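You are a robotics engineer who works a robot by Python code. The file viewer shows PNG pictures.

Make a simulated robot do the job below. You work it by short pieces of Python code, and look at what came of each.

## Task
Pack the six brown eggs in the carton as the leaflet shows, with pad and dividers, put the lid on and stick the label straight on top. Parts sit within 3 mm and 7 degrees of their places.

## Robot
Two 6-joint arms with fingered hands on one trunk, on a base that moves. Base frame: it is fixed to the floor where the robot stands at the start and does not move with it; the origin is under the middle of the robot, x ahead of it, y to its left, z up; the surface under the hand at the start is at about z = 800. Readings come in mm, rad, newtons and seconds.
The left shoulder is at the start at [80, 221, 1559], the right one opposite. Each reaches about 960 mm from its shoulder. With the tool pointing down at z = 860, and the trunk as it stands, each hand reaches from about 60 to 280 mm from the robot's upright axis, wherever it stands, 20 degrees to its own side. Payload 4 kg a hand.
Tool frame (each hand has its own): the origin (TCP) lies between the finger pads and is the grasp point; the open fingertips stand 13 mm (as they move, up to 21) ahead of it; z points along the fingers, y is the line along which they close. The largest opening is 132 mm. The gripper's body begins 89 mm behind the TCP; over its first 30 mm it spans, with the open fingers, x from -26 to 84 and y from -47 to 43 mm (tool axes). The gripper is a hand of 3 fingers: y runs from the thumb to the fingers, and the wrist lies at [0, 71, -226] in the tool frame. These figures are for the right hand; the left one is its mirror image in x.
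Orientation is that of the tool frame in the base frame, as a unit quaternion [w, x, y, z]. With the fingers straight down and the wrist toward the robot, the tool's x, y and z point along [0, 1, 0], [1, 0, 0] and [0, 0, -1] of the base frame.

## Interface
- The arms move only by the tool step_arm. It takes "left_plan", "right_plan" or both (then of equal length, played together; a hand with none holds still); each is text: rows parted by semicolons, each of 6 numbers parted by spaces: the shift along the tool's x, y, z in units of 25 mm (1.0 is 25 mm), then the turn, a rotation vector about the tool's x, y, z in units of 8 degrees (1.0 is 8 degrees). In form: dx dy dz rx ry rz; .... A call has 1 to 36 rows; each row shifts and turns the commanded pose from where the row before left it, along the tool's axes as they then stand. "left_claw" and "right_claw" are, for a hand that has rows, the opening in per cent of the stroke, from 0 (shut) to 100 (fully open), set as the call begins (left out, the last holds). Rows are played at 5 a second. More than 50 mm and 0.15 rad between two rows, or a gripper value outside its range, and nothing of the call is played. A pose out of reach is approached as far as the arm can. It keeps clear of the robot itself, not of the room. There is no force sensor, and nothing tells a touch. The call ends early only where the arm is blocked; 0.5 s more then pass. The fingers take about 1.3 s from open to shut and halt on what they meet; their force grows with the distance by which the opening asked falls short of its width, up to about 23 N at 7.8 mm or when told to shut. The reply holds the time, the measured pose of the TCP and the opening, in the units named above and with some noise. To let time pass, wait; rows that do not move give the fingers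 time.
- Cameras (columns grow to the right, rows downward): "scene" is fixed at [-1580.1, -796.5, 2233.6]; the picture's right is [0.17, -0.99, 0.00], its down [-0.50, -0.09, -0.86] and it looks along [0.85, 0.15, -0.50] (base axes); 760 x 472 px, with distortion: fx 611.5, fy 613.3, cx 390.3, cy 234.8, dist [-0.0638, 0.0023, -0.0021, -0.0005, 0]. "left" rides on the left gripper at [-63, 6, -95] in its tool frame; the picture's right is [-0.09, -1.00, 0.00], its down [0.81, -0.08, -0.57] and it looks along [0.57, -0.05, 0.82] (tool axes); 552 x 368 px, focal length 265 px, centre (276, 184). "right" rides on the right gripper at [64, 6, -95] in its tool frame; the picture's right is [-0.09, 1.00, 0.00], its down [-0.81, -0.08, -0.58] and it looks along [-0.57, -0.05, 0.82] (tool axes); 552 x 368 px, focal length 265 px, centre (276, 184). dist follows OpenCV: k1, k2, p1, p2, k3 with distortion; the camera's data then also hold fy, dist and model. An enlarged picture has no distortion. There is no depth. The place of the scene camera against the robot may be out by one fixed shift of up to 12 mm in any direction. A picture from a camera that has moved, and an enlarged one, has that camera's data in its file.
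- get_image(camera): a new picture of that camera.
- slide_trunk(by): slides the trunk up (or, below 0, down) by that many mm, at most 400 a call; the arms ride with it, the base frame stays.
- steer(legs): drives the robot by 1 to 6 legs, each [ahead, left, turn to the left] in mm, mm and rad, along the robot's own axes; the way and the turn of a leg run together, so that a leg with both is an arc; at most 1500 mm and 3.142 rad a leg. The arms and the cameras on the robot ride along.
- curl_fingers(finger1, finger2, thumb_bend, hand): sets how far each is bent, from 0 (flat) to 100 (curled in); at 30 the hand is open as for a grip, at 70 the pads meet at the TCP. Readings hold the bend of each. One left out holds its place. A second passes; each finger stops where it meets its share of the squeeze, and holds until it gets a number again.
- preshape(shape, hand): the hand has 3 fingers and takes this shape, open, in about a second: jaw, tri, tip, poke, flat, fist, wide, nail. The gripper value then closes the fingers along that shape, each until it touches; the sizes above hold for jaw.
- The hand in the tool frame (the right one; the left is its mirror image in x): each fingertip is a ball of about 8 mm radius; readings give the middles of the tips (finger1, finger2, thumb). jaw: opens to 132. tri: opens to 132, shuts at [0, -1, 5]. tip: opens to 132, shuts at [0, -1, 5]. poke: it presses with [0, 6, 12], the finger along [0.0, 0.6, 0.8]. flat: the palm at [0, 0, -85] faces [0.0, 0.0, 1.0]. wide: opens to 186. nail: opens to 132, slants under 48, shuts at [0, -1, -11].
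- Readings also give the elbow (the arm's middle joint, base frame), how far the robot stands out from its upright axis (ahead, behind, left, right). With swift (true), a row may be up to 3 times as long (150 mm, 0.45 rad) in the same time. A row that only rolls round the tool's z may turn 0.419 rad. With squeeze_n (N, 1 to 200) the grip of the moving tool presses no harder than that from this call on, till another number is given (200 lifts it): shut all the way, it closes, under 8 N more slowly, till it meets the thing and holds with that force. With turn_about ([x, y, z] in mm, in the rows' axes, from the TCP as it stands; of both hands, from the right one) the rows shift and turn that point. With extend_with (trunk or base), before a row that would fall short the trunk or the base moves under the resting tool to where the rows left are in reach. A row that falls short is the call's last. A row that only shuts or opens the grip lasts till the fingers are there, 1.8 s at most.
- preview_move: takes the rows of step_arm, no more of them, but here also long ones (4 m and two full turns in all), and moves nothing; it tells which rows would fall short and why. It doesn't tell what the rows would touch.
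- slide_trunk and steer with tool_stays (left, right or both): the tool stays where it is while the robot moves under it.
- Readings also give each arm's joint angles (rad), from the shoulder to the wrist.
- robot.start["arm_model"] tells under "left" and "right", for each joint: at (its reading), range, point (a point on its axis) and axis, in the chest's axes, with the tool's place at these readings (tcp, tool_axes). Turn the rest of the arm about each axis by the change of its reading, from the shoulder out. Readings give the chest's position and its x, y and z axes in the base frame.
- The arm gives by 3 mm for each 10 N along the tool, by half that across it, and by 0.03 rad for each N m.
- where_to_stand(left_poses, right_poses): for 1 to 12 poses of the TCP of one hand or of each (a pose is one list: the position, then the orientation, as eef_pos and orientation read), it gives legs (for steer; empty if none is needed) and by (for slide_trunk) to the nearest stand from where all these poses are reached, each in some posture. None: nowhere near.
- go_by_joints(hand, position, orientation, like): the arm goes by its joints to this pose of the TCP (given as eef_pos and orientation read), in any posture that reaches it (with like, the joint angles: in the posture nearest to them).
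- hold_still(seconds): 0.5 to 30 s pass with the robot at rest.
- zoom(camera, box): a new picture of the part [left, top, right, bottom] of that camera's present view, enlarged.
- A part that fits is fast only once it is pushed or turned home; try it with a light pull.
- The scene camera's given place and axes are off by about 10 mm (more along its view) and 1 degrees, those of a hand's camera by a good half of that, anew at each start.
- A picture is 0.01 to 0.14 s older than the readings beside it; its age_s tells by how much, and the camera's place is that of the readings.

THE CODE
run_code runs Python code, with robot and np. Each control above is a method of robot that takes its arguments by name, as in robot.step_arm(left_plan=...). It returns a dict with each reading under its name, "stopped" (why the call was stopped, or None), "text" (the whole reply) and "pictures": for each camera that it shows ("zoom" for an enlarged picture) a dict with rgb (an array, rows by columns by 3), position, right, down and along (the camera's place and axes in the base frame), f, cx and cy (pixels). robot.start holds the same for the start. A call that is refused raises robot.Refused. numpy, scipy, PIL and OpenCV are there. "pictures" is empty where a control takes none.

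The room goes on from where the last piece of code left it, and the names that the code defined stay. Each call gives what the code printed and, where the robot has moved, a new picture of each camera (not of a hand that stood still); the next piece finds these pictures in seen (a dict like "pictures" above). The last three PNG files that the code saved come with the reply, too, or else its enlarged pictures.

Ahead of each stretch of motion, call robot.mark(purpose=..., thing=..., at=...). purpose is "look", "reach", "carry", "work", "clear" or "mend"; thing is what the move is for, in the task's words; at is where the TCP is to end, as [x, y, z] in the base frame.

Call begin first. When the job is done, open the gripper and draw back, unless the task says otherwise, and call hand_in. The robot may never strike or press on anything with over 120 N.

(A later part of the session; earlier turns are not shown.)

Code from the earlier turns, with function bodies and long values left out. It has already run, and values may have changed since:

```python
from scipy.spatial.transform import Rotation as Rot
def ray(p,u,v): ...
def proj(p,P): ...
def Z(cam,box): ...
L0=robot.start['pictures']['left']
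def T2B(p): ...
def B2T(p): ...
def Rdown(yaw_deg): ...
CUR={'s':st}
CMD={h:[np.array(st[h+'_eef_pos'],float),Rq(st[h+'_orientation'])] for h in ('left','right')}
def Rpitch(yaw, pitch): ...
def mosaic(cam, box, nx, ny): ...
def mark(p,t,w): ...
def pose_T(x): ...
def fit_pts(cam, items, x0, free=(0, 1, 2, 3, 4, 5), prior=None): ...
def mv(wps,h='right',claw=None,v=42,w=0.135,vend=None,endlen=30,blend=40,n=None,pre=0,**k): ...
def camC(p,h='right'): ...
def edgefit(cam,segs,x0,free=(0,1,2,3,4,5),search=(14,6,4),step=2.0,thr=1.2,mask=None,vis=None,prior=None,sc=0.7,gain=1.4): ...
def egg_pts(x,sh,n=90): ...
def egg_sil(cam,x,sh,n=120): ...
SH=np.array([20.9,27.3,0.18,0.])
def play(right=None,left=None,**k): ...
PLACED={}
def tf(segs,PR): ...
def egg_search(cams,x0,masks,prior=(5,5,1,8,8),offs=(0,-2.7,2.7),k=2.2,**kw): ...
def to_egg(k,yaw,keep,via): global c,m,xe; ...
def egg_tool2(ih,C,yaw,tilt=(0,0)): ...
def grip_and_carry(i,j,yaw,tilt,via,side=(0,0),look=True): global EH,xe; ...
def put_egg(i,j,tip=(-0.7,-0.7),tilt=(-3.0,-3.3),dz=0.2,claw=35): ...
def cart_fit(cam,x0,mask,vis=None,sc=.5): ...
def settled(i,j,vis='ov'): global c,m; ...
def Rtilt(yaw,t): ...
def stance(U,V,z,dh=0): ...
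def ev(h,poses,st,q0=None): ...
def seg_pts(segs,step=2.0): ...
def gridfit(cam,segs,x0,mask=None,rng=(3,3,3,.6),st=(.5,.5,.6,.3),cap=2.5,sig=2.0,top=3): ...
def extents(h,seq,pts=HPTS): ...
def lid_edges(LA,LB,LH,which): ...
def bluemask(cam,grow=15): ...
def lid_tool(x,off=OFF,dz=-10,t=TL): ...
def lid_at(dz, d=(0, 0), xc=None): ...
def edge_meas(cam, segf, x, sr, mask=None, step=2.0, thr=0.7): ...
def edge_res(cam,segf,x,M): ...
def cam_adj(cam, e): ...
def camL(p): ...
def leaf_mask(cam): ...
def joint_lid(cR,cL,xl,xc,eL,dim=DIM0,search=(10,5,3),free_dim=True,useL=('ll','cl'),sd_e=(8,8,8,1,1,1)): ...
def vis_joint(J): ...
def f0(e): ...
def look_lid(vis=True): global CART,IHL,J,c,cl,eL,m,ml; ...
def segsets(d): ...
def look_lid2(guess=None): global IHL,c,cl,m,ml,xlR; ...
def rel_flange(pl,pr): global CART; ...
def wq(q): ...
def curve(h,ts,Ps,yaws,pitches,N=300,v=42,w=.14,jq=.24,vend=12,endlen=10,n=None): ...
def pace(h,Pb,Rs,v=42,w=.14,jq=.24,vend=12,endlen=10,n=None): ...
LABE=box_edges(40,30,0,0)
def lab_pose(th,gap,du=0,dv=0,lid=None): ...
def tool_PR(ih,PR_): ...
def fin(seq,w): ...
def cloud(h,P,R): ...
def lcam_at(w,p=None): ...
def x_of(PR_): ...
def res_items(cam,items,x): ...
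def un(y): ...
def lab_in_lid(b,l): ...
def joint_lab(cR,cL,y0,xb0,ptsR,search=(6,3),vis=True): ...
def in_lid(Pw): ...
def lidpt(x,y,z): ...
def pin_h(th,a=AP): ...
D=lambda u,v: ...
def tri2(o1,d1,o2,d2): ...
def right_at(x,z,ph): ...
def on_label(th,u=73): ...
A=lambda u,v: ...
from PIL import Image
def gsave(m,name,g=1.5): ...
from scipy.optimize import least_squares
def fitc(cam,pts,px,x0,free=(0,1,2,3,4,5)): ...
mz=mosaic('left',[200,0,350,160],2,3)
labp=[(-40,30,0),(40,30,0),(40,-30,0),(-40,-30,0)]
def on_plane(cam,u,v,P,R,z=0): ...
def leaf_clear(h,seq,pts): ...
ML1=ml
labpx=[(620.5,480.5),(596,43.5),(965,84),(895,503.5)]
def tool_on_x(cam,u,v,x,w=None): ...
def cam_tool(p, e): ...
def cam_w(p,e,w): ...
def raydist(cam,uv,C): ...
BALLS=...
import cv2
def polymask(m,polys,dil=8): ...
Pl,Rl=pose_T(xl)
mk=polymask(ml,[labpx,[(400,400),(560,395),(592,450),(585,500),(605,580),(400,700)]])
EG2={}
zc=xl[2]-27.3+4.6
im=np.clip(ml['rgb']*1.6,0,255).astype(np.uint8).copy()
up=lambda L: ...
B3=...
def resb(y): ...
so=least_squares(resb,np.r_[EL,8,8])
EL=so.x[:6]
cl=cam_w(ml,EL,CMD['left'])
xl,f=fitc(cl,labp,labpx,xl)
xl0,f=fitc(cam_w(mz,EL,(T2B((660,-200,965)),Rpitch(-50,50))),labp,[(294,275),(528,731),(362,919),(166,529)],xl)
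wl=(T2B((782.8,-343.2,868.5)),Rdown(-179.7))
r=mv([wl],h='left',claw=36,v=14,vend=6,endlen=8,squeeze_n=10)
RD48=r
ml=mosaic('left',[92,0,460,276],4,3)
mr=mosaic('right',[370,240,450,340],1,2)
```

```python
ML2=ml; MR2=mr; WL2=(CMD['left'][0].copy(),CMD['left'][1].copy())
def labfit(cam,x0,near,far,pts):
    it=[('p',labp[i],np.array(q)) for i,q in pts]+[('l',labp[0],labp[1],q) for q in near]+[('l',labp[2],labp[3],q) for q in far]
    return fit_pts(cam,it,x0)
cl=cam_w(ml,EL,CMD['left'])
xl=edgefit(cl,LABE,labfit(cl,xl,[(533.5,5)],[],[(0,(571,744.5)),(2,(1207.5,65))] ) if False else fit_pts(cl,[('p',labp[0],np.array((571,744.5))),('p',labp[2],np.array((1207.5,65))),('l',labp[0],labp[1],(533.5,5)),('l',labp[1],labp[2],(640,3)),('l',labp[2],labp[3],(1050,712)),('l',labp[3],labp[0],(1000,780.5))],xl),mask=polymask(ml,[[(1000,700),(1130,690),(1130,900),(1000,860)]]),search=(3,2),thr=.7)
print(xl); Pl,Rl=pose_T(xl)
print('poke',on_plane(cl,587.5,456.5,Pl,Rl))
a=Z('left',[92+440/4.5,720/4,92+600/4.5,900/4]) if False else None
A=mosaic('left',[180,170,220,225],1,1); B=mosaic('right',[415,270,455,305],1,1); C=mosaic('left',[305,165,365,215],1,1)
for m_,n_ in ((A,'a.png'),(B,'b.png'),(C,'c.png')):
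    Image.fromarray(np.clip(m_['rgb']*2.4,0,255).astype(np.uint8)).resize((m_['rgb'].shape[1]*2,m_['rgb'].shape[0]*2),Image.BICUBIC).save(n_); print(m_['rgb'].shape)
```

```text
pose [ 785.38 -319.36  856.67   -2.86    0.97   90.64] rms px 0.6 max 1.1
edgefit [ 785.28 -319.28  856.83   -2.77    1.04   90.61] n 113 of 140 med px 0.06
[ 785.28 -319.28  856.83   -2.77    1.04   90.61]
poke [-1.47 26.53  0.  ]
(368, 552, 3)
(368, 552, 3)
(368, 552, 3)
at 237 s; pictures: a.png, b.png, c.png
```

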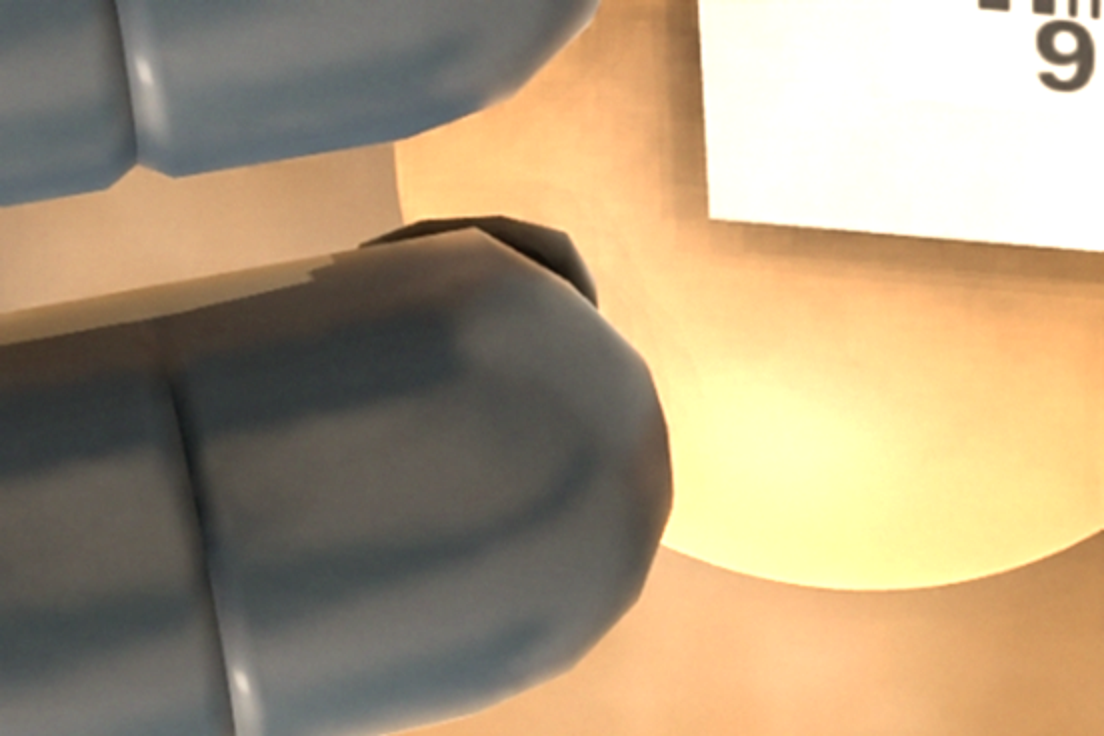

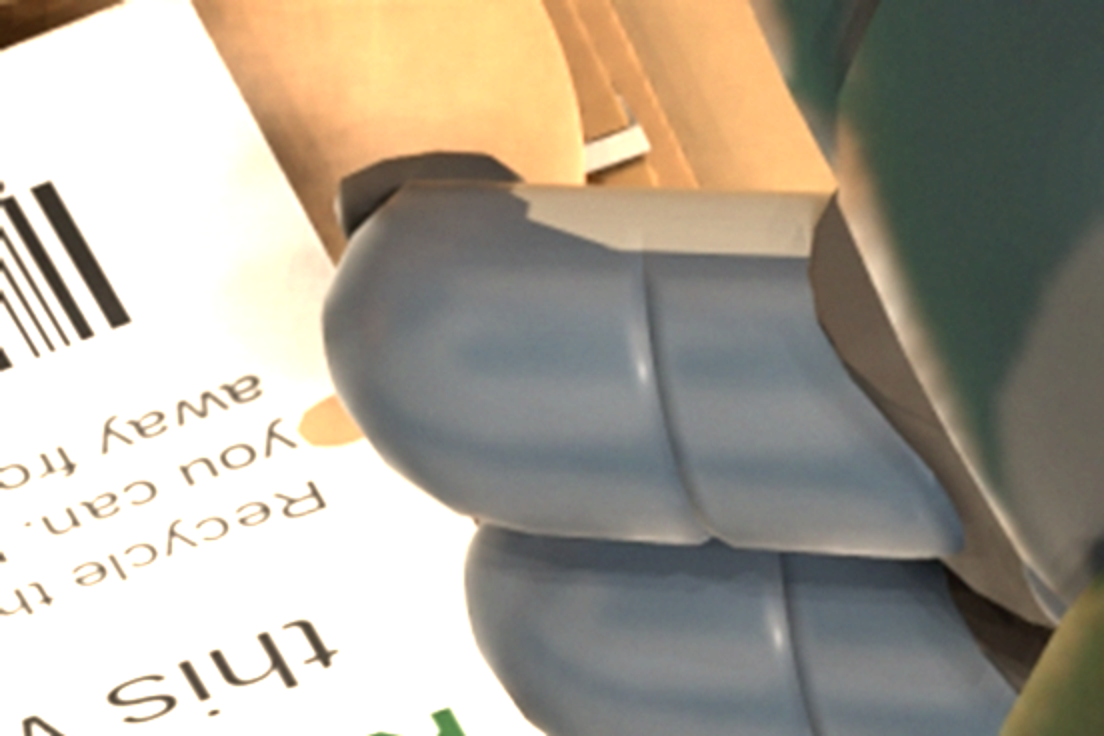

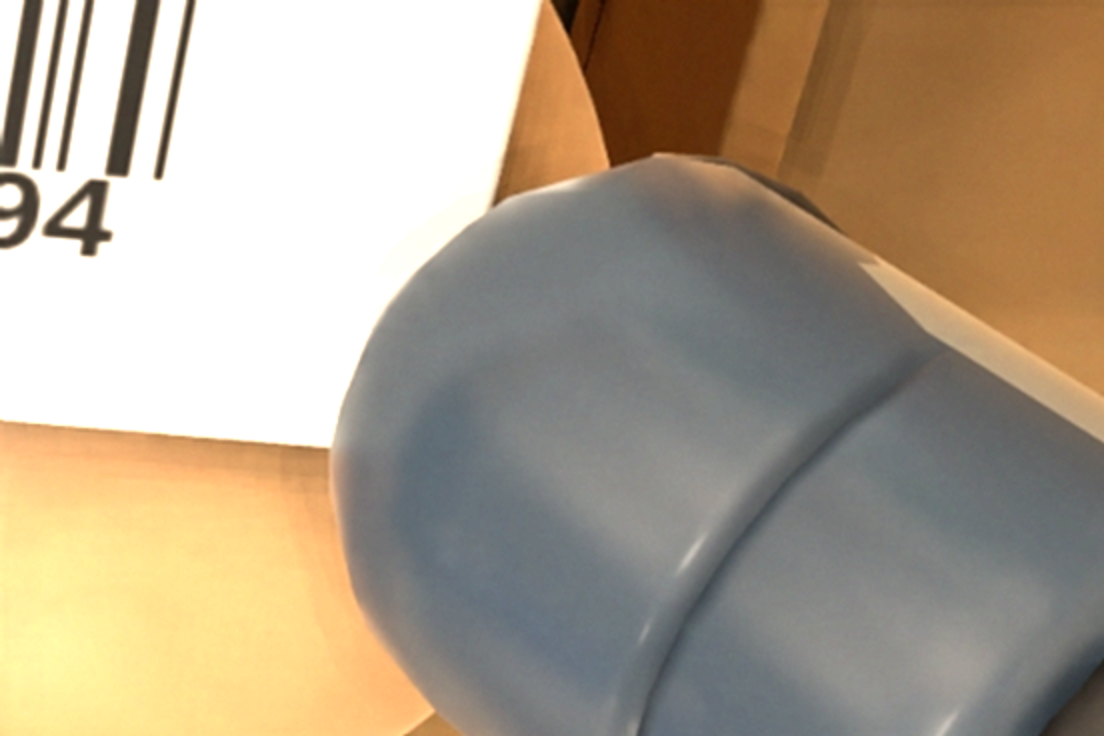

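```python
up2=lambda L:[((x+.5)/2-.5,(y+.5)/2-.5) for x,y in L]
cr=camC(MR2); cb=camC(B)
xr=fit_pts(cr,[('p',labp[0],np.array((326.5,212.5))),('p',labp[2],np.array((143,590))),(cb,'p',(-1.47,26.53,0),np.array(up2([(331,421)])[0])),('l',labp[3],labp[0],(185,268)),('l',labp[1],labp[2],(465,478)),(cb,'l',labp[0],labp[1],up2([(333,265)])[0]),('l',labp[2],labp[3],(120,560))],xl,prior=[9,9,9,.5,.5,.5])
Pr,Rr=pose_T(xr)
def to_lab(cam,P,R):
    o=dict(cam); o['position']=R.T@(np.array(cam['position'])-P)
    for k in ('right','down','along'): o[k]=R.T@np.array(cam[k])
    return o
cA=to_lab(cam_w(A,EL,WL2),Pl,Rl); cB=to_lab(cb,Pr,Rr); cC=to_lab(cam_w(C,EL,WL2),Pl,Rl)
oa=up2([(475,228),(590,302),(645,360),(672,485),(640,595),(570,668),(480,710)]); ob=up2([(405,185),(350,240),(323,315),(335,385),(385,460),(460,512)])
so=least_squares(lambda y:[raydist(cA,q,y[:3])-y[3] for q in oa]+[raydist(cB,q,y[:3])-y[3] for q in ob],[-36,35,20,8]); print('ball2 stereo',so.x,so.fun.round(2))
for q in RD48['left_fingertips']: print('model',Rl.T@(WL2[0]+WL2[1]@np.array(q)-Pl))
print('cams',cA['position'],cB['position'])
for x in (-32,-36,-40):
    print(x,'A',[ (lambda o,d:(o+d*(x-o[0])/d[0]).round(1))(*ray(cA,*q))[1:] for q in up2([(360,245),(420,220),(500,216),(568,232),(597,298)])])
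    print(x,'B',[ (lambda o,d:(o+d*(x-o[0])/d[0]).round(1))(*ray(cB,*q))[1:] for q in up2([(520,182),(490,155),(440,152),(385,160),(343,178),(337,205),(345,235)])])
```

```text
pose [ 784.38 -318.48  855.55   -1.28   -0.13   90.05] rms px 1.4 max 3.0
ball2 stereo [-35.91  34.79  21.7    8.14] [ 0.15 -0.21  0.1   0.14  0.2   0.05 -0.1   0.1  -0.2  -0.07 -0.03 -0.06 -0.07]
model [-12.26  34.54  22.54]
model [-37.16  34.68  22.18]
model [-25.26 -30.5   22.25]
cams [ 39.54   2.15 112.5 ] [-313.17   22.54  196.17]
-32 A [array([38.2, 14.6]), array([36.7, 12.9]), array([34.1, 12.3]), array([31.6, 12.9]), array([29.8, 16.5])]
-32 B [array([39.4, 11.2]), array([38.9,  9.3]), array([36.9,  8.3]), array([34.5,  7.6]), array([32.3,  7.7]), array([31.4,  8.9]), array([30.9, 10.6])]
-36 A [array([40.2,  9.2]), array([38.6,  7.3]), array([35.9,  6.7]), array([33.3,  7.3]), array([31.3, 11.2])]
-36 B [array([39.2, 13.9]), array([38.7, 12. ]), array([36.7, 10.9]), array([34.3, 10.3]), array([32.1, 10.4]), array([31.2, 11.6]), array([30.8, 13.2])]
-40 A [array([42.2,  3.7]), array([40.5,  1.8]), array([37.7,  1.1]), array([34.9,  1.8]), array([32.9,  5.8])]
-40 B [array([38.9, 16.5]), array([38.4, 14.7]), array([36.5, 13.6]), array([34.1, 13. ]), array([32. , 13.1]), array([31.1, 14.3]), array([30.7, 15.9])]
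at 237 s; pictures: none, as the robot has not moved
```

```python
wl=(CMD['left'][0]+T2B((0,-0.8,-13.3)),CMD['left'][1])
mark('mend','label',wl)
sq=[(CMD['left'][0]+(wl[0]-CMD['left'][0])*f,wl[1]) for f in (.1,.3,.55,.8,1)]
r=play(left=sq,left_claw=40)
print(r['left_fingertips'],r['left_gripper_width'],r['left_bend'])
def look_nail():
    global ml,mr,cl,xl,Pl,Rl,A,B,C
    ml=mosaic('left',[92,0,460,276],4,3); gsave(ml,'ml.png',1.7)
    mr=mosaic('right',[370,240,450,340],1,2)
    B=mosaic('right',[405,255,445,290],1,1)
    Image.fromarray(np.clip(B['rgb']*2.0,0,255).astype(np.uint8)).resize((1104,736),Image.BICUBIC).save('b.png')
    cl=cam_w(ml,EL,CMD['left'])
look_nail()
```

```text
left T [ 780.67 -343.37  855.7 ] err [-2.13  0.63  0.5 ] rot err deg [-0.18  0.14 -0.1 ] w 52.9 q [-0.59, 0.36, 0.0, 1.203, -0.436, -0.997, -2.421]
t 238.9 stopped None chest z 1461.4
[[-12.3, 34.5, -6.7], [11.6, 34.3, -6.9], [-0.4, -36.0, -8.5]] 52.9 [57.0, 56.0, 48.0]
at 239 s; pictures: scene, left, ml.png, b.png
```

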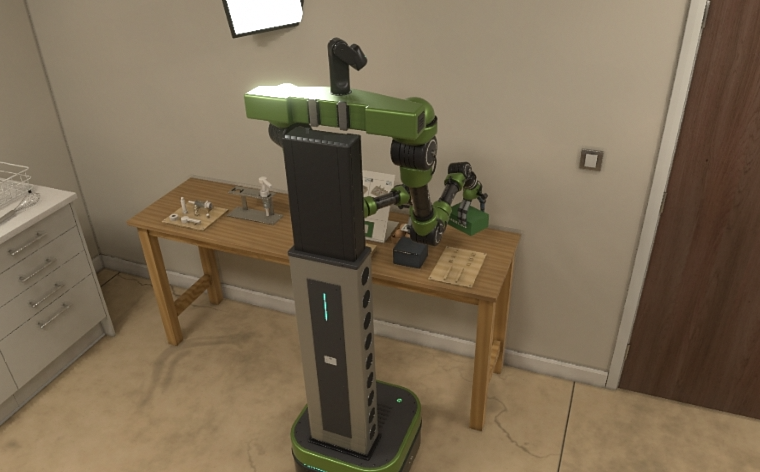

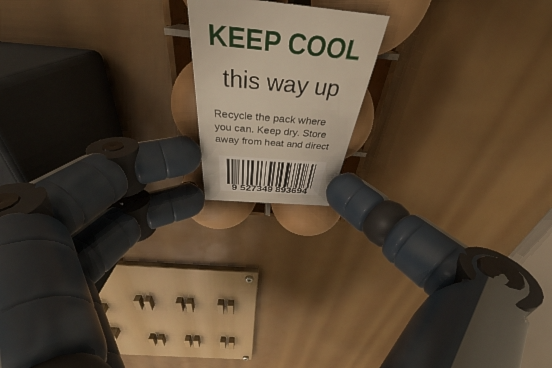

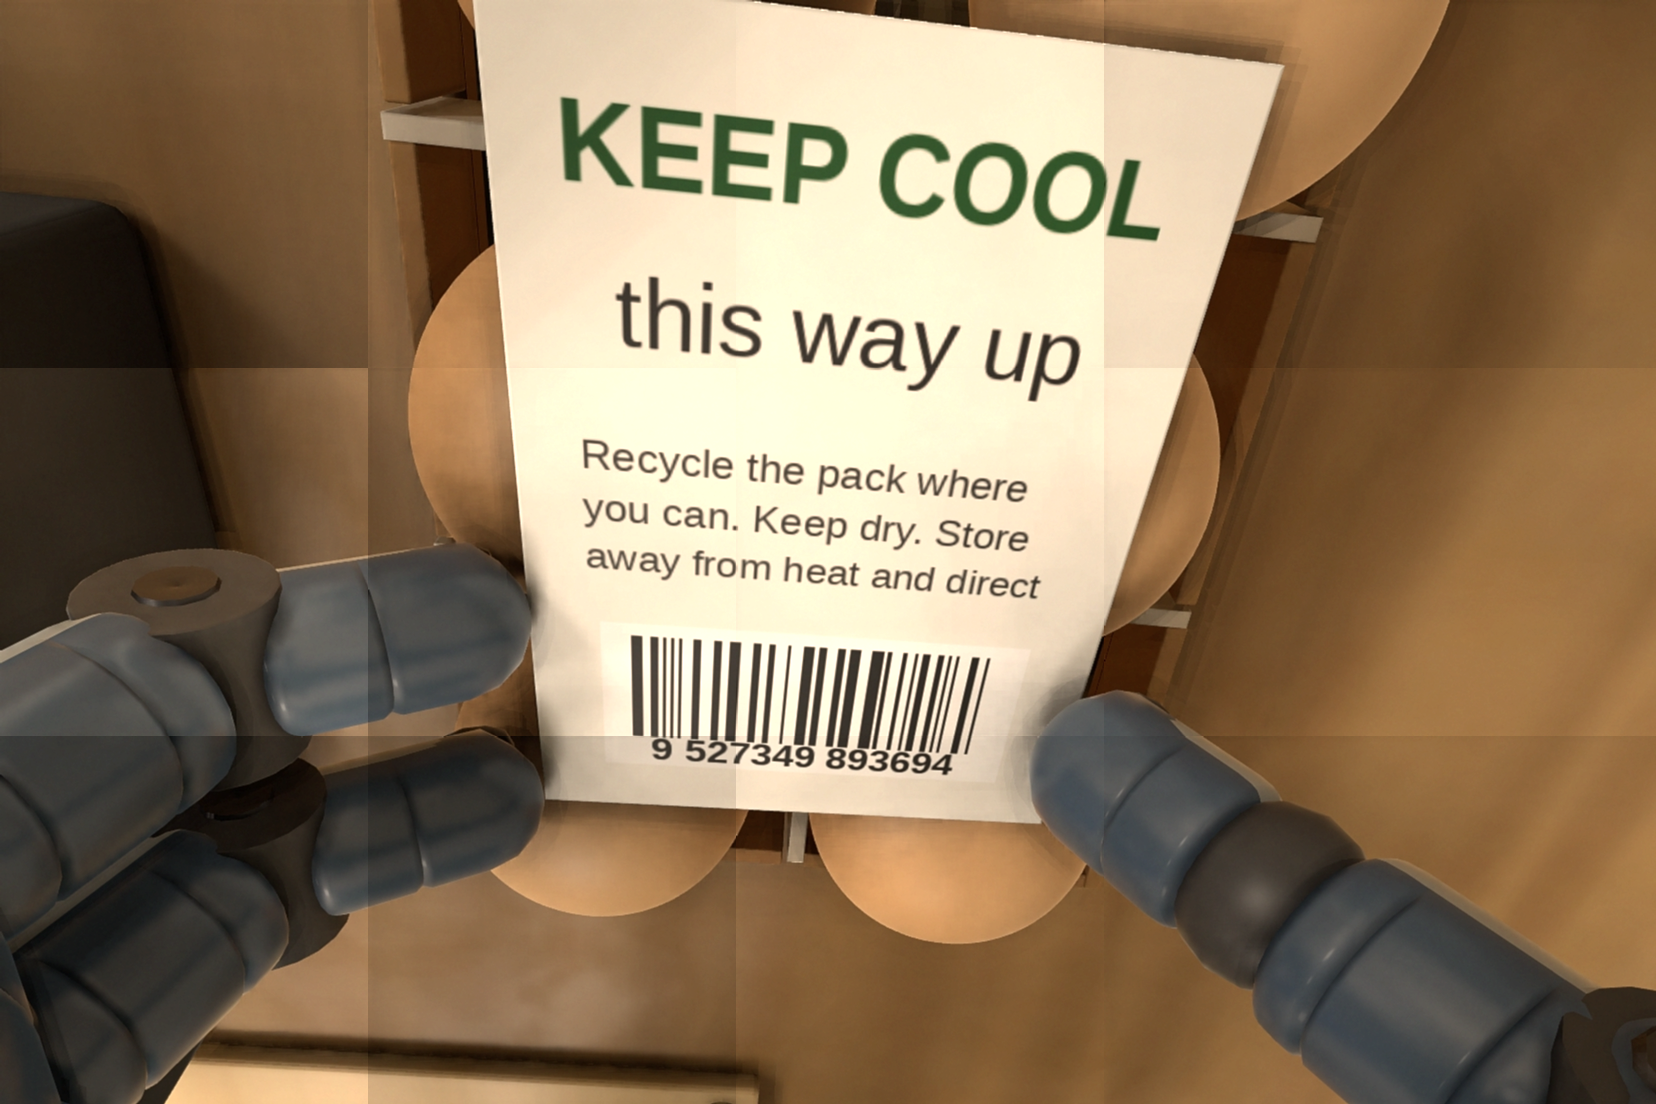

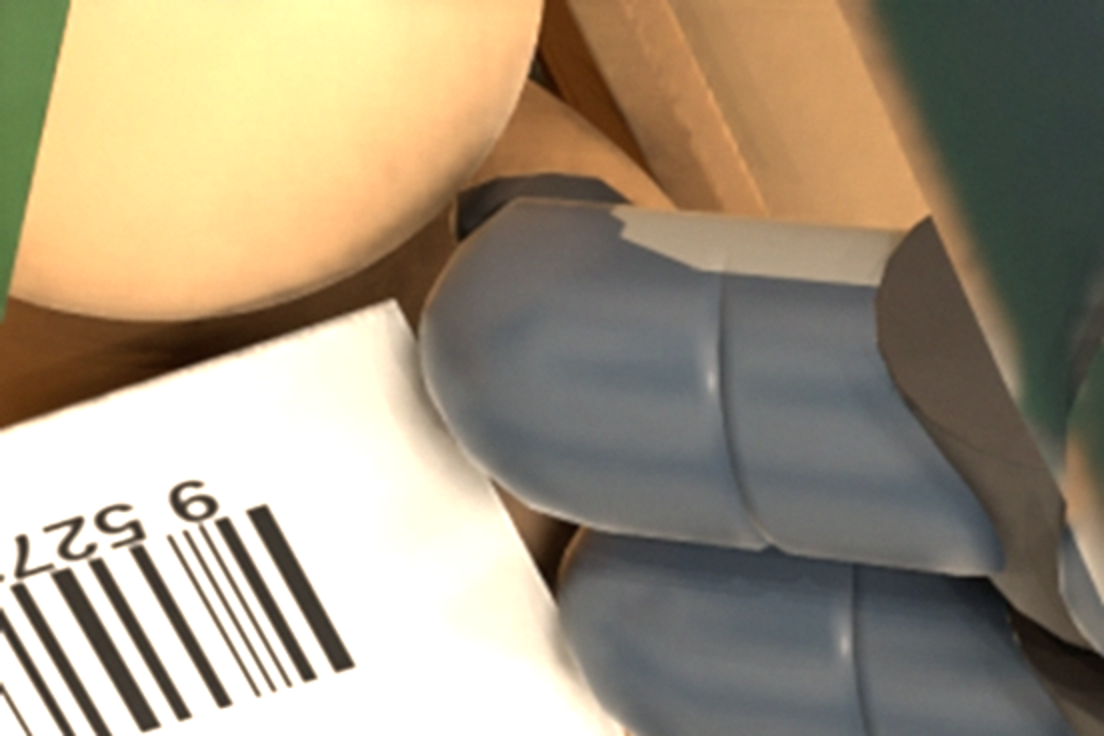

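```python
xl_prev=xl.copy()
xl=fit_pts(cl,[('p',labp[0],np.array((545.5,799.5))),('p',labp[2],np.array((1284,66))),('l',labp[0],labp[1],(474.5,5)),('l',labp[1],labp[2],(780,4)),('l',labp[2],labp[3],(1084,693)),('l',labp[3],labp[0],(1035,823))],xl)
hm=polymask(ml,[[(1025,690),(1180,680),(1180,930),(1025,860)],[(300,540),(500,540),(536,610),(548,800),(500,880),(300,930)]])
xl=edgefit(cl,LABE,xl,mask=hm,search=(3,2),thr=.7); Pl,Rl=pose_T(xl)
for q in r['left_fingertips']: print('tip in label',Rl.T@(CMD['left'][0]+CMD['left'][1]@np.array(q)-Pl))
mk=hm|polymask(ml,[[tuple(proj(cl,Pl+Rl@np.array(q))) for q in labp]])
for key in [(-1,0),(1,0),(1,-1),(-1,-1),(1,1)]:
    x=egg_search([cl],EG2[key]+[0,-1,-1.5,0,0],[mk],prior=(5,5,3,1,1),offs=(0,-1.5,1.5),k=0)
    X=np.array([B2T(q) for q in egg_pts(x,SH)]); ap=X[X[:,2].argmax()]; print(key,ap,'in label',Rl.T@(T2B(ap)-Pl))
```

```text
pose [ 785.42 -318.65  858.63    4.46   -0.43   89.96] rms px 0.4 max 0.7
edgefit [ 785.32 -318.59  858.7     4.49   -0.56   89.96] n 84 of 140 med px 0.07
tip in label [-13.13  37.21   2.32]
tip in label [-36.98  36.92   3.87]
tip in label [-24.46 -33.19   7.84]
egg [ 758.95 -321.31  833.32   -1.8   -12.96] sd [0.56 0.54 1.46 0.99 0.98] n [27] med [0.01] shift [0. 0.]
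(-1, 0) [ 759.   -321.74  855.97] in label [-3.33 26.19 -3.7 ]
egg [ 809.03 -321.1   834.24   -4.65  -12.69] sd [0.57 0.53 1.25 0.99 0.99] n [28] med [0.01] shift [-0.  0.]
(1, 0) [ 808.95 -321.67  856.89] in label [ -3.15 -23.68  -0.61]
egg [ 807.79 -368.49  835.86   -3.24  -13.07] sd [0.12 0.5  0.45 1.   1.  ] n [42] med [0.02] shift [-0.  0.]
(1, -1) [ 807.62 -369.02  858.51] in label [-50.34 -22.22   3.61]
egg [ 758.8  -369.25  835.02   -0.61   -4.4 ] sd [0.12 0.88 0.82 1.   1.  ] n [33] med [0.02] shift [0. 0.]
(-1, -1) [ 758.85 -369.11  857.7 ] in label [-50.52  26.47   0.67]
egg [ 813.67 -273.28  835.01    6.21   -7.34] sd [1.03 0.2  2.23 1.   1.  ] n [17] med [0.01] shift [ 0. -0.]
(1, 1) [ 813.68 -273.25  857.68] in label [ 45.25 -28.43  -2.32]
at 239 s; pictures: none, as the robot has not moved
```

```python
def tipsL(r): return [np.array(q) for q in r['left_fingertips']]
def fit_label(x0,search=(14,6,3,2)):
    global xl,Pl,Rl
    Pt,Rt=CMD['left']; polys=[]
    for k,q in enumerate(tipsL(CUR['s'])):
        c0=proj(cl,Pt+Rt@q); rr=(9.8 if k==2 else 8.8)*cl['f']/((Pt+Rt@q-cl['position'])@cl['along'])
        t=np.linspace(0,2*np.pi,24); polys.append(np.c_[c0[0]+1.1*rr*np.cos(t),c0[1]+1.1*rr*np.sin(t)])
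        sg=1 if k==2 else -1
        polys.append([(c0[0],c0[1]-rr),(c0[0]+sg*400,c0[1]-rr+(200 if k==2 else 0)),(c0[0]+sg*400,c0[1]+rr+250),(c0[0],c0[1]+rr)])
    hm=polymask(cl,polys)
    xl=edgefit(cl,LABE,x0,mask=hm,search=search,thr=.7); Pl,Rl=pose_T(xl)
    for q in tipsL(CUR['s']): print('tip in label',Rl.T@(Pt+Rt@q-Pl))
    im=np.clip(cl['rgb']*1.5,0,255).astype(np.uint8).copy()
    for q in labp: cv2.circle(im,tuple(int(round(v)) for v in proj(cl,Pl+Rl@np.array(q))),6,(255,0,0),1)
    for a_,b_ in LABE:
        for t in np.linspace(0,1,20): cv2.circle(im,tuple(int(round(v)) for v in proj(cl,Pl+Rl@(np.array(a_)*t+np.array(b_)*(1-t)))),1,(255,0,0),-1)
    Image.fromarray(im).save('ml.png'); return hm
P0_,R0_=CMD['left']
sq=[(P0_+T2B(d),R0_) for d in ((0,0,1.6),(-.8,0,2.8),(-2.5,0,2.8),(-4,0,2.8))]
r=play(left=sq); print(r['left_fingertips'],r['left_gripper_width'])
look_nail(); hm=fit_label(np.r_[785.3,-319,857,0,1,90.3],search=(30,14,6,3,2))
```

```text
left T [ 776.98 -343.3   857.6 ] err [-1.82  0.7  -0.4 ] rot err deg [-0.02  0.16  0.07] w 52.9 q [-0.593, 0.349, 0.0, 1.227, -0.438, -1.012, -2.421]
t 239.9 stopped None chest z 1461.3
[[-12.3, 34.5, -6.7], [11.6, 34.3, -6.9], [0.2, -34.5, -8.9]] 52.9
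edgefit [ 784.38 -318.28  856.65   -1.6    -0.11   88.53] n 102 of 140 med px 0.05
tip in label [-14.76  39.62   8.58]
tip in label [-38.64  38.68   8.37]
tip in label [-25.14 -29.76   9.27]
at 240 s; pictures: scene, left, b.png, ml.png
```

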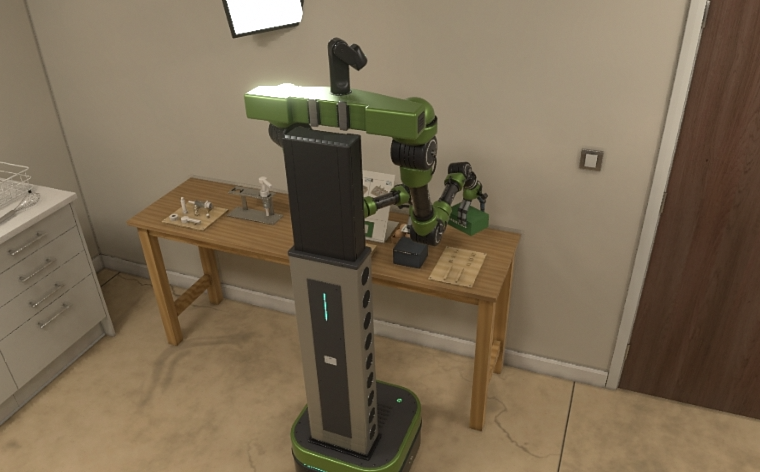

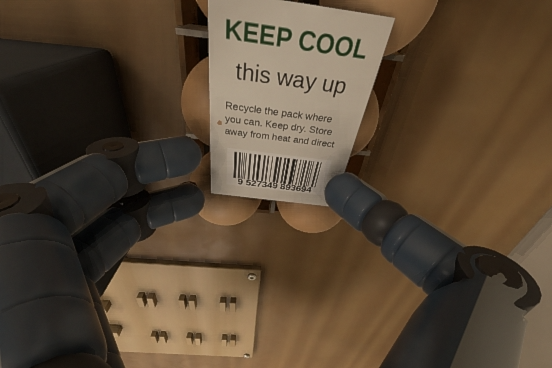

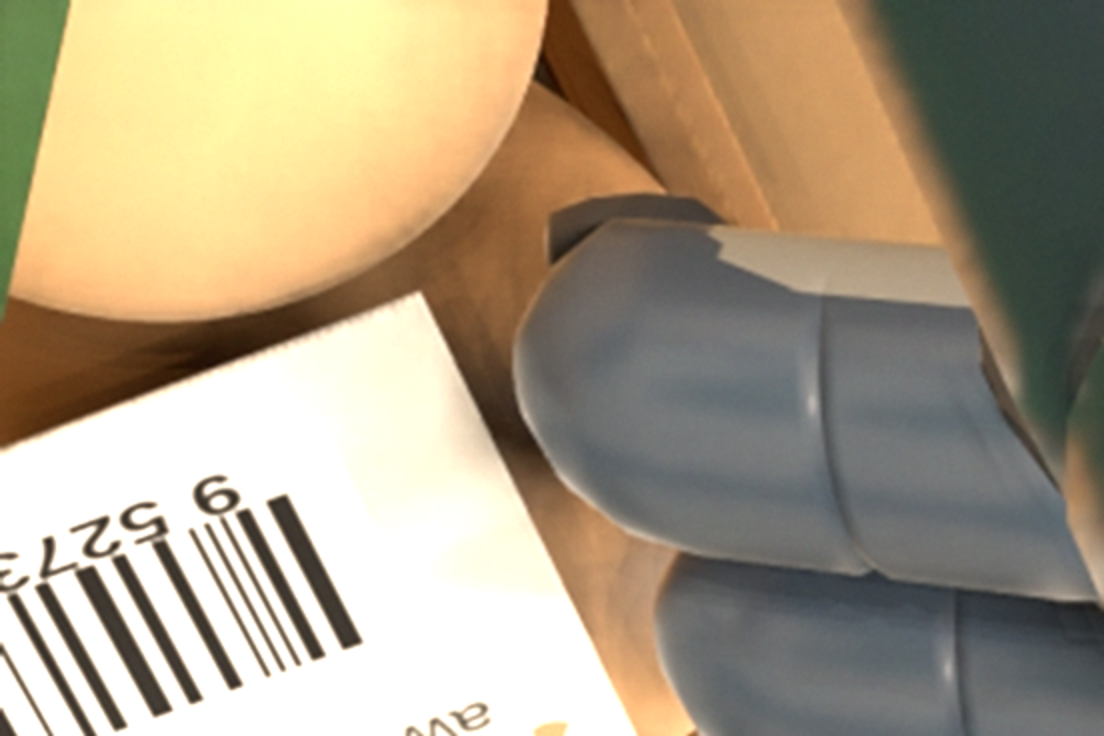

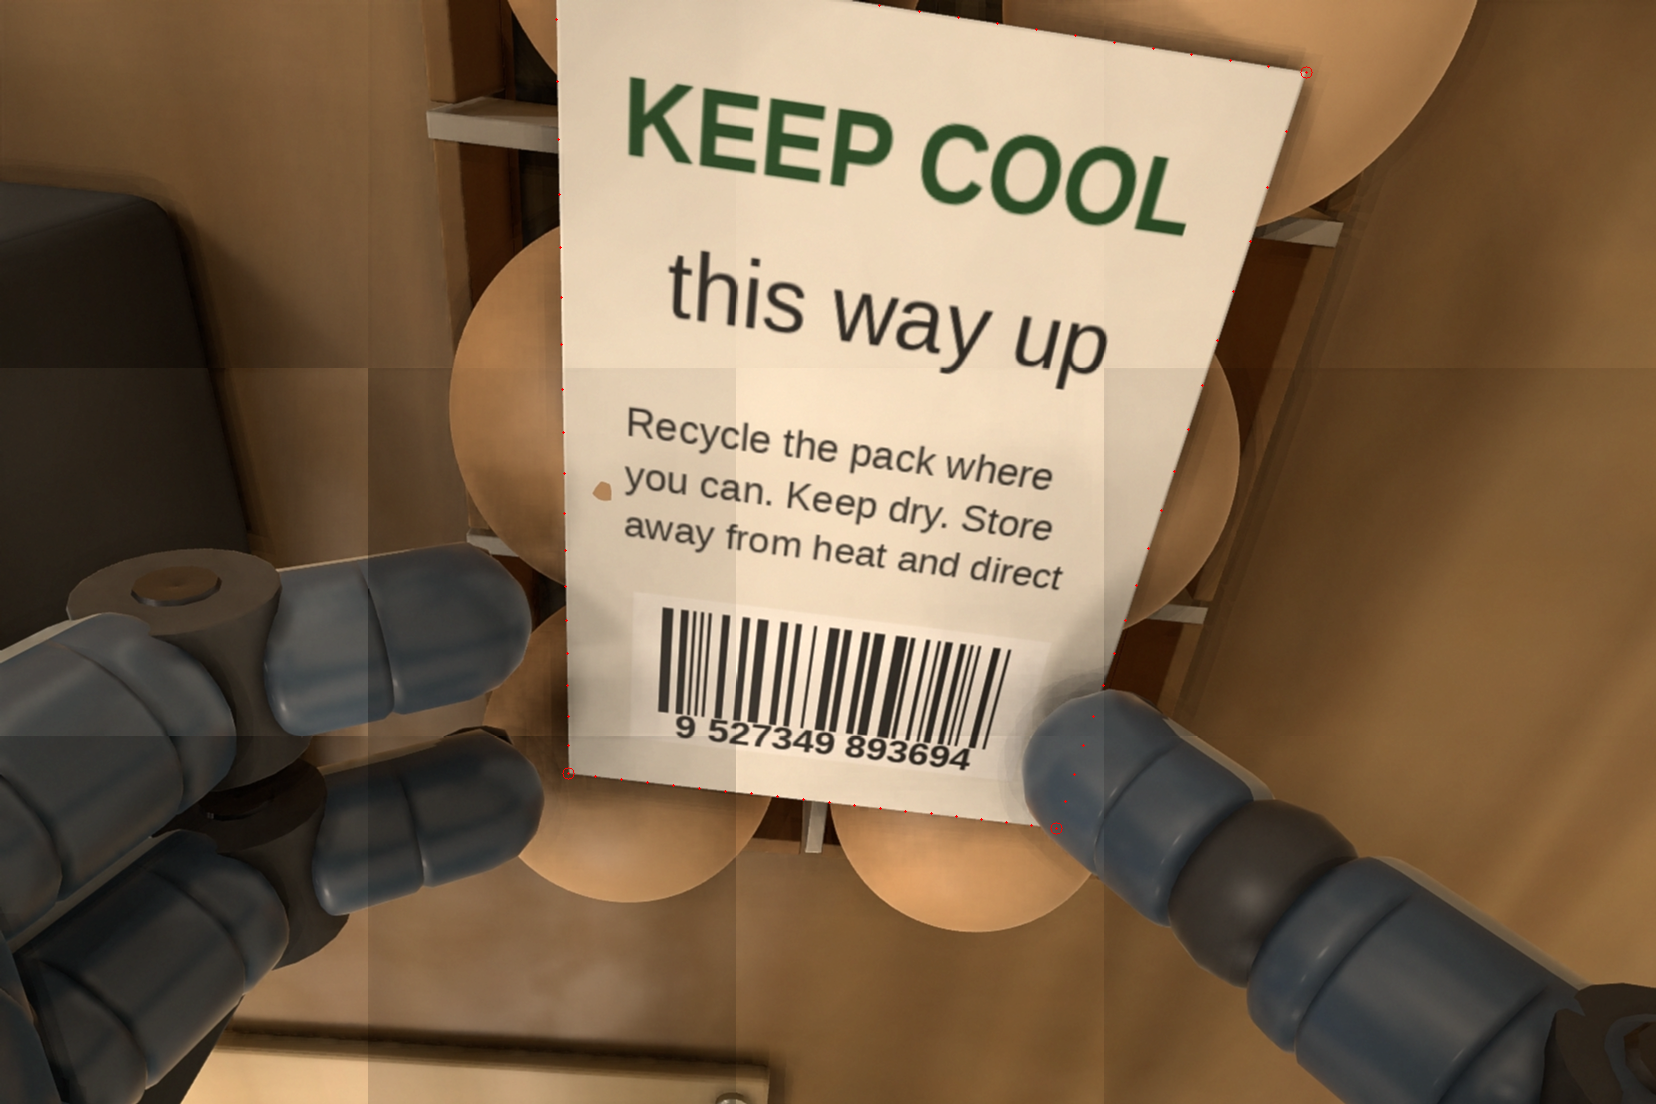

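```python
P0_,R0_=CMD['left']
def wtilt(P0_,R0_,d,ax_deg,about):
    R1=R0_@Rot.from_rotvec(np.radians(ax_deg)).as_matrix(); ab=np.array(about,float)
    return (P0_+R0_@ab-R1@ab+T2B(d),R1)
sq=[wtilt(P0_,R0_,(0,0.3*f,-5.3*f),(1.2*f,0,0),(0,-33,-2)) for f in (.3,.7,1)]
r=play(left=sq,left_claw=36.3,squeeze_n=5); print(r['left_fingertips'],r['left_gripper_width'])
look_nail(); hm=fit_label(xl,search=(30,14,6,3,2))
```

```text
left T [ 777.28 -342.22  853.6 ] err [-1.57  1.48  1.59] rot err deg [-0.12 -0.03  0.06] w 46.4 q [-0.6, 0.339, 0.0, 1.223, -0.463, -0.984, -2.398]
t 241.1 stopped None chest z 1461.8
[[-12.3, 31.9, -8.4], [11.4, 30.7, -8.7], [-0.1, -30.5, -11.4]] 46.4
edgefit [ 783.19 -317.24  856.46    1.44   -2.88   85.47] n 72 of 140 med px 0.11
tip in label [-16.96  35.18   4.62]
tip in label [-40.43  31.99   6.05]
tip in label [-23.69 -28.01   8.36]
at 241 s; pictures: scene, left, b.png, ml.png
```

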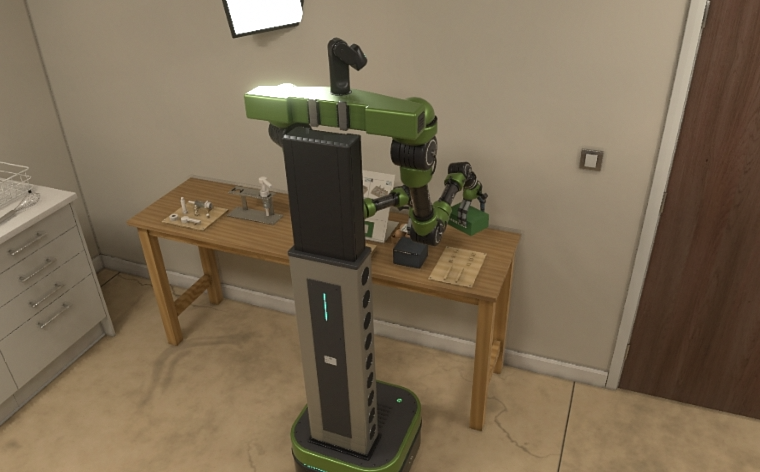

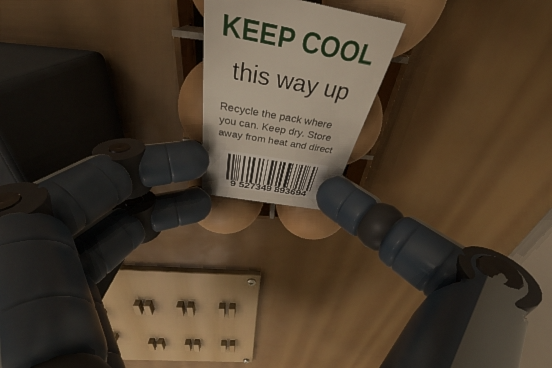

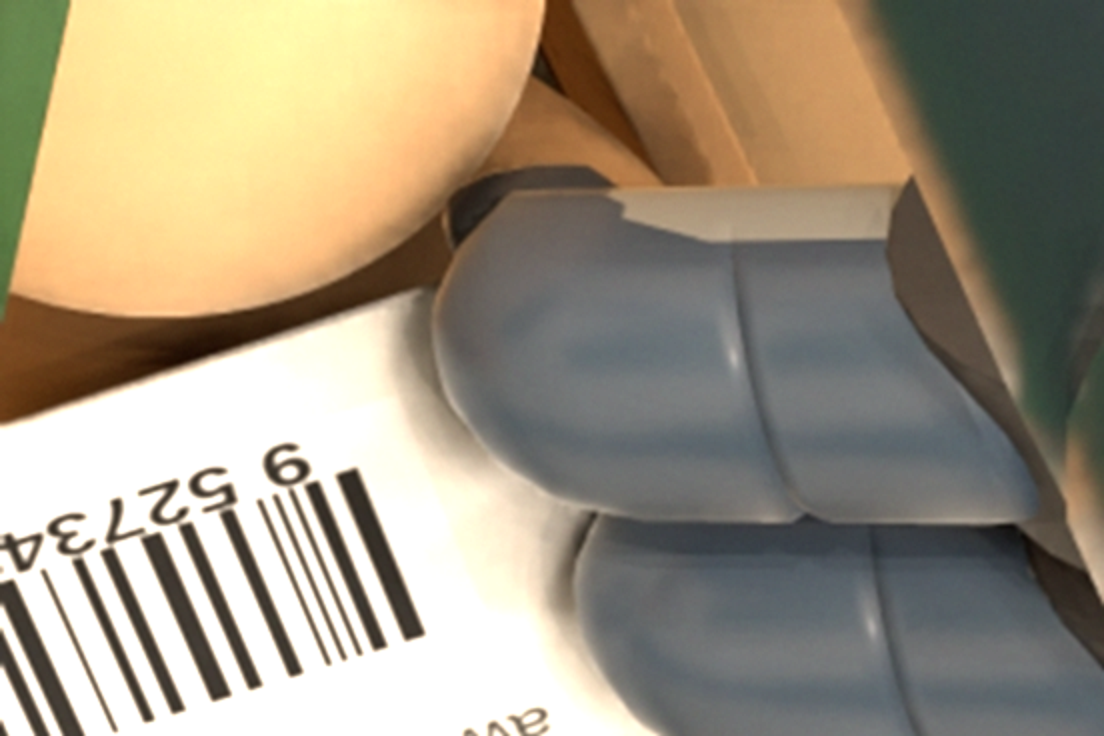

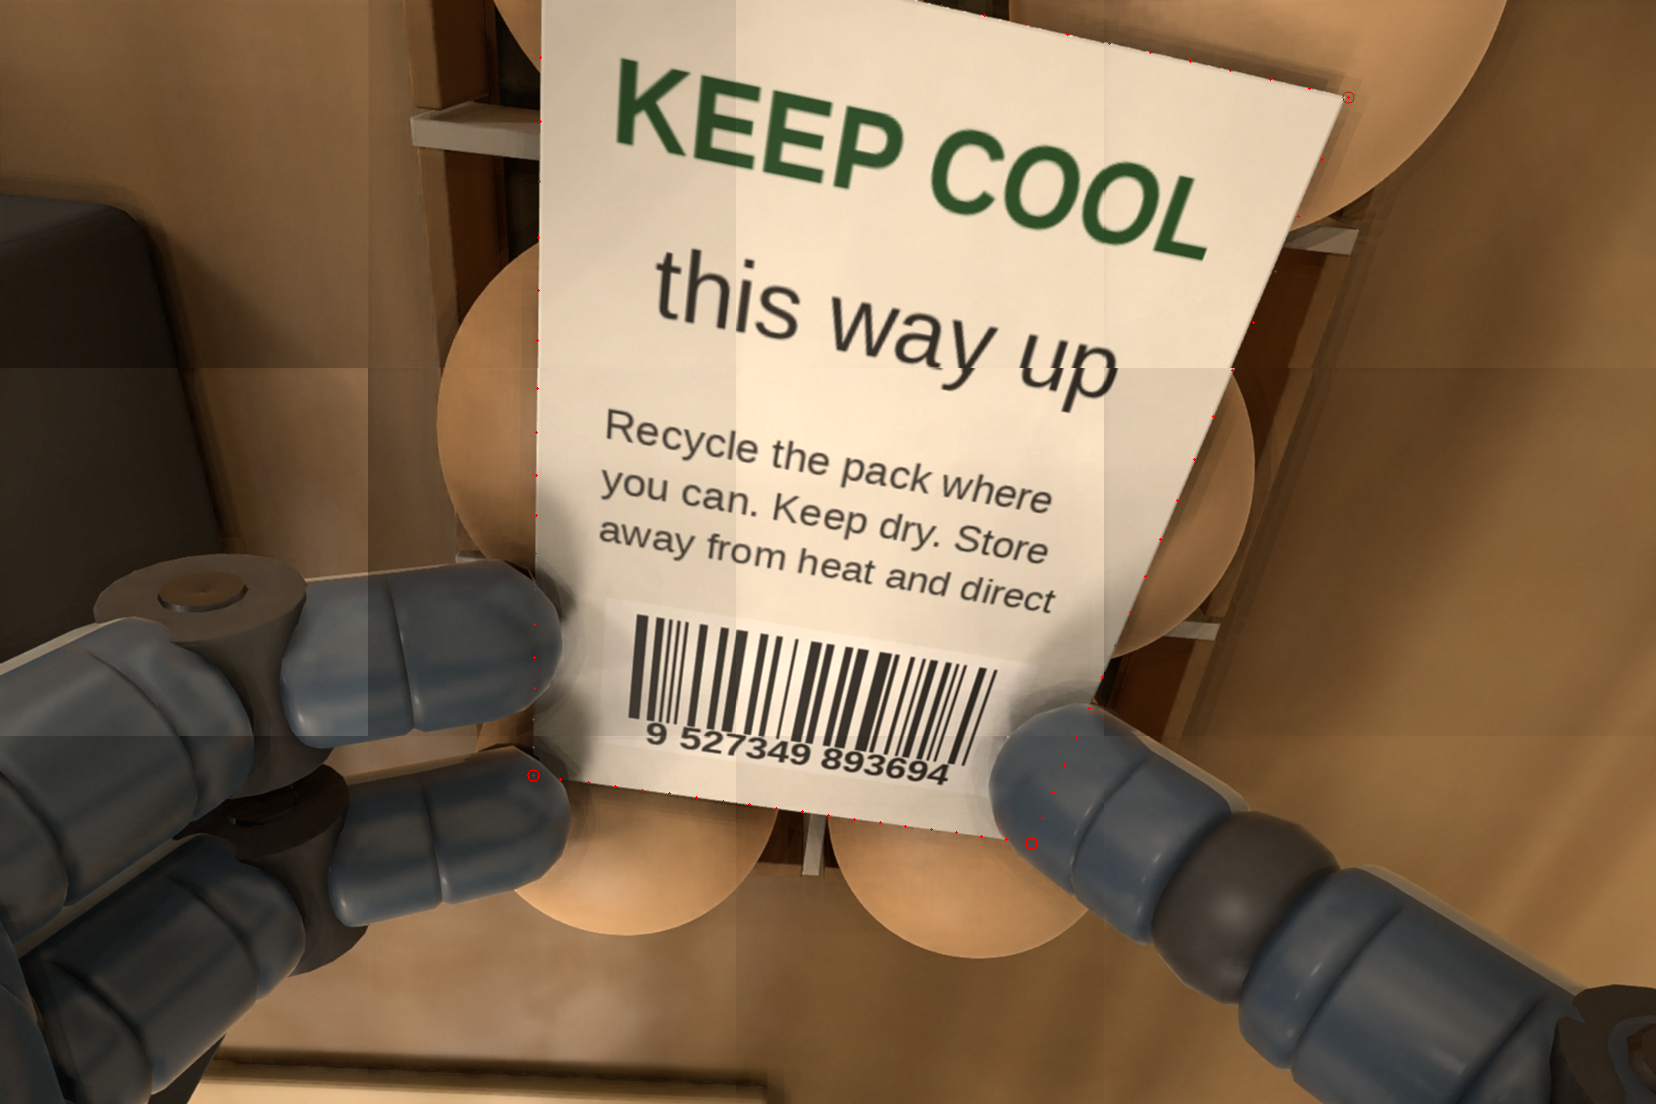

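```python
look_nail(); hm=fit_label(xl,search=(14,6,3,2))
```

```text
edgefit [ 783.19 -317.13  856.56    1.47   -2.81   85.43] n 79 of 140 med px 0.08
tip in label [-17.11  35.16   4.48]
tip in label [-40.58  31.95   5.9 ]
tip in label [-23.79 -28.03   8.28]
at 241 s; pictures: b.png, ml.png
```

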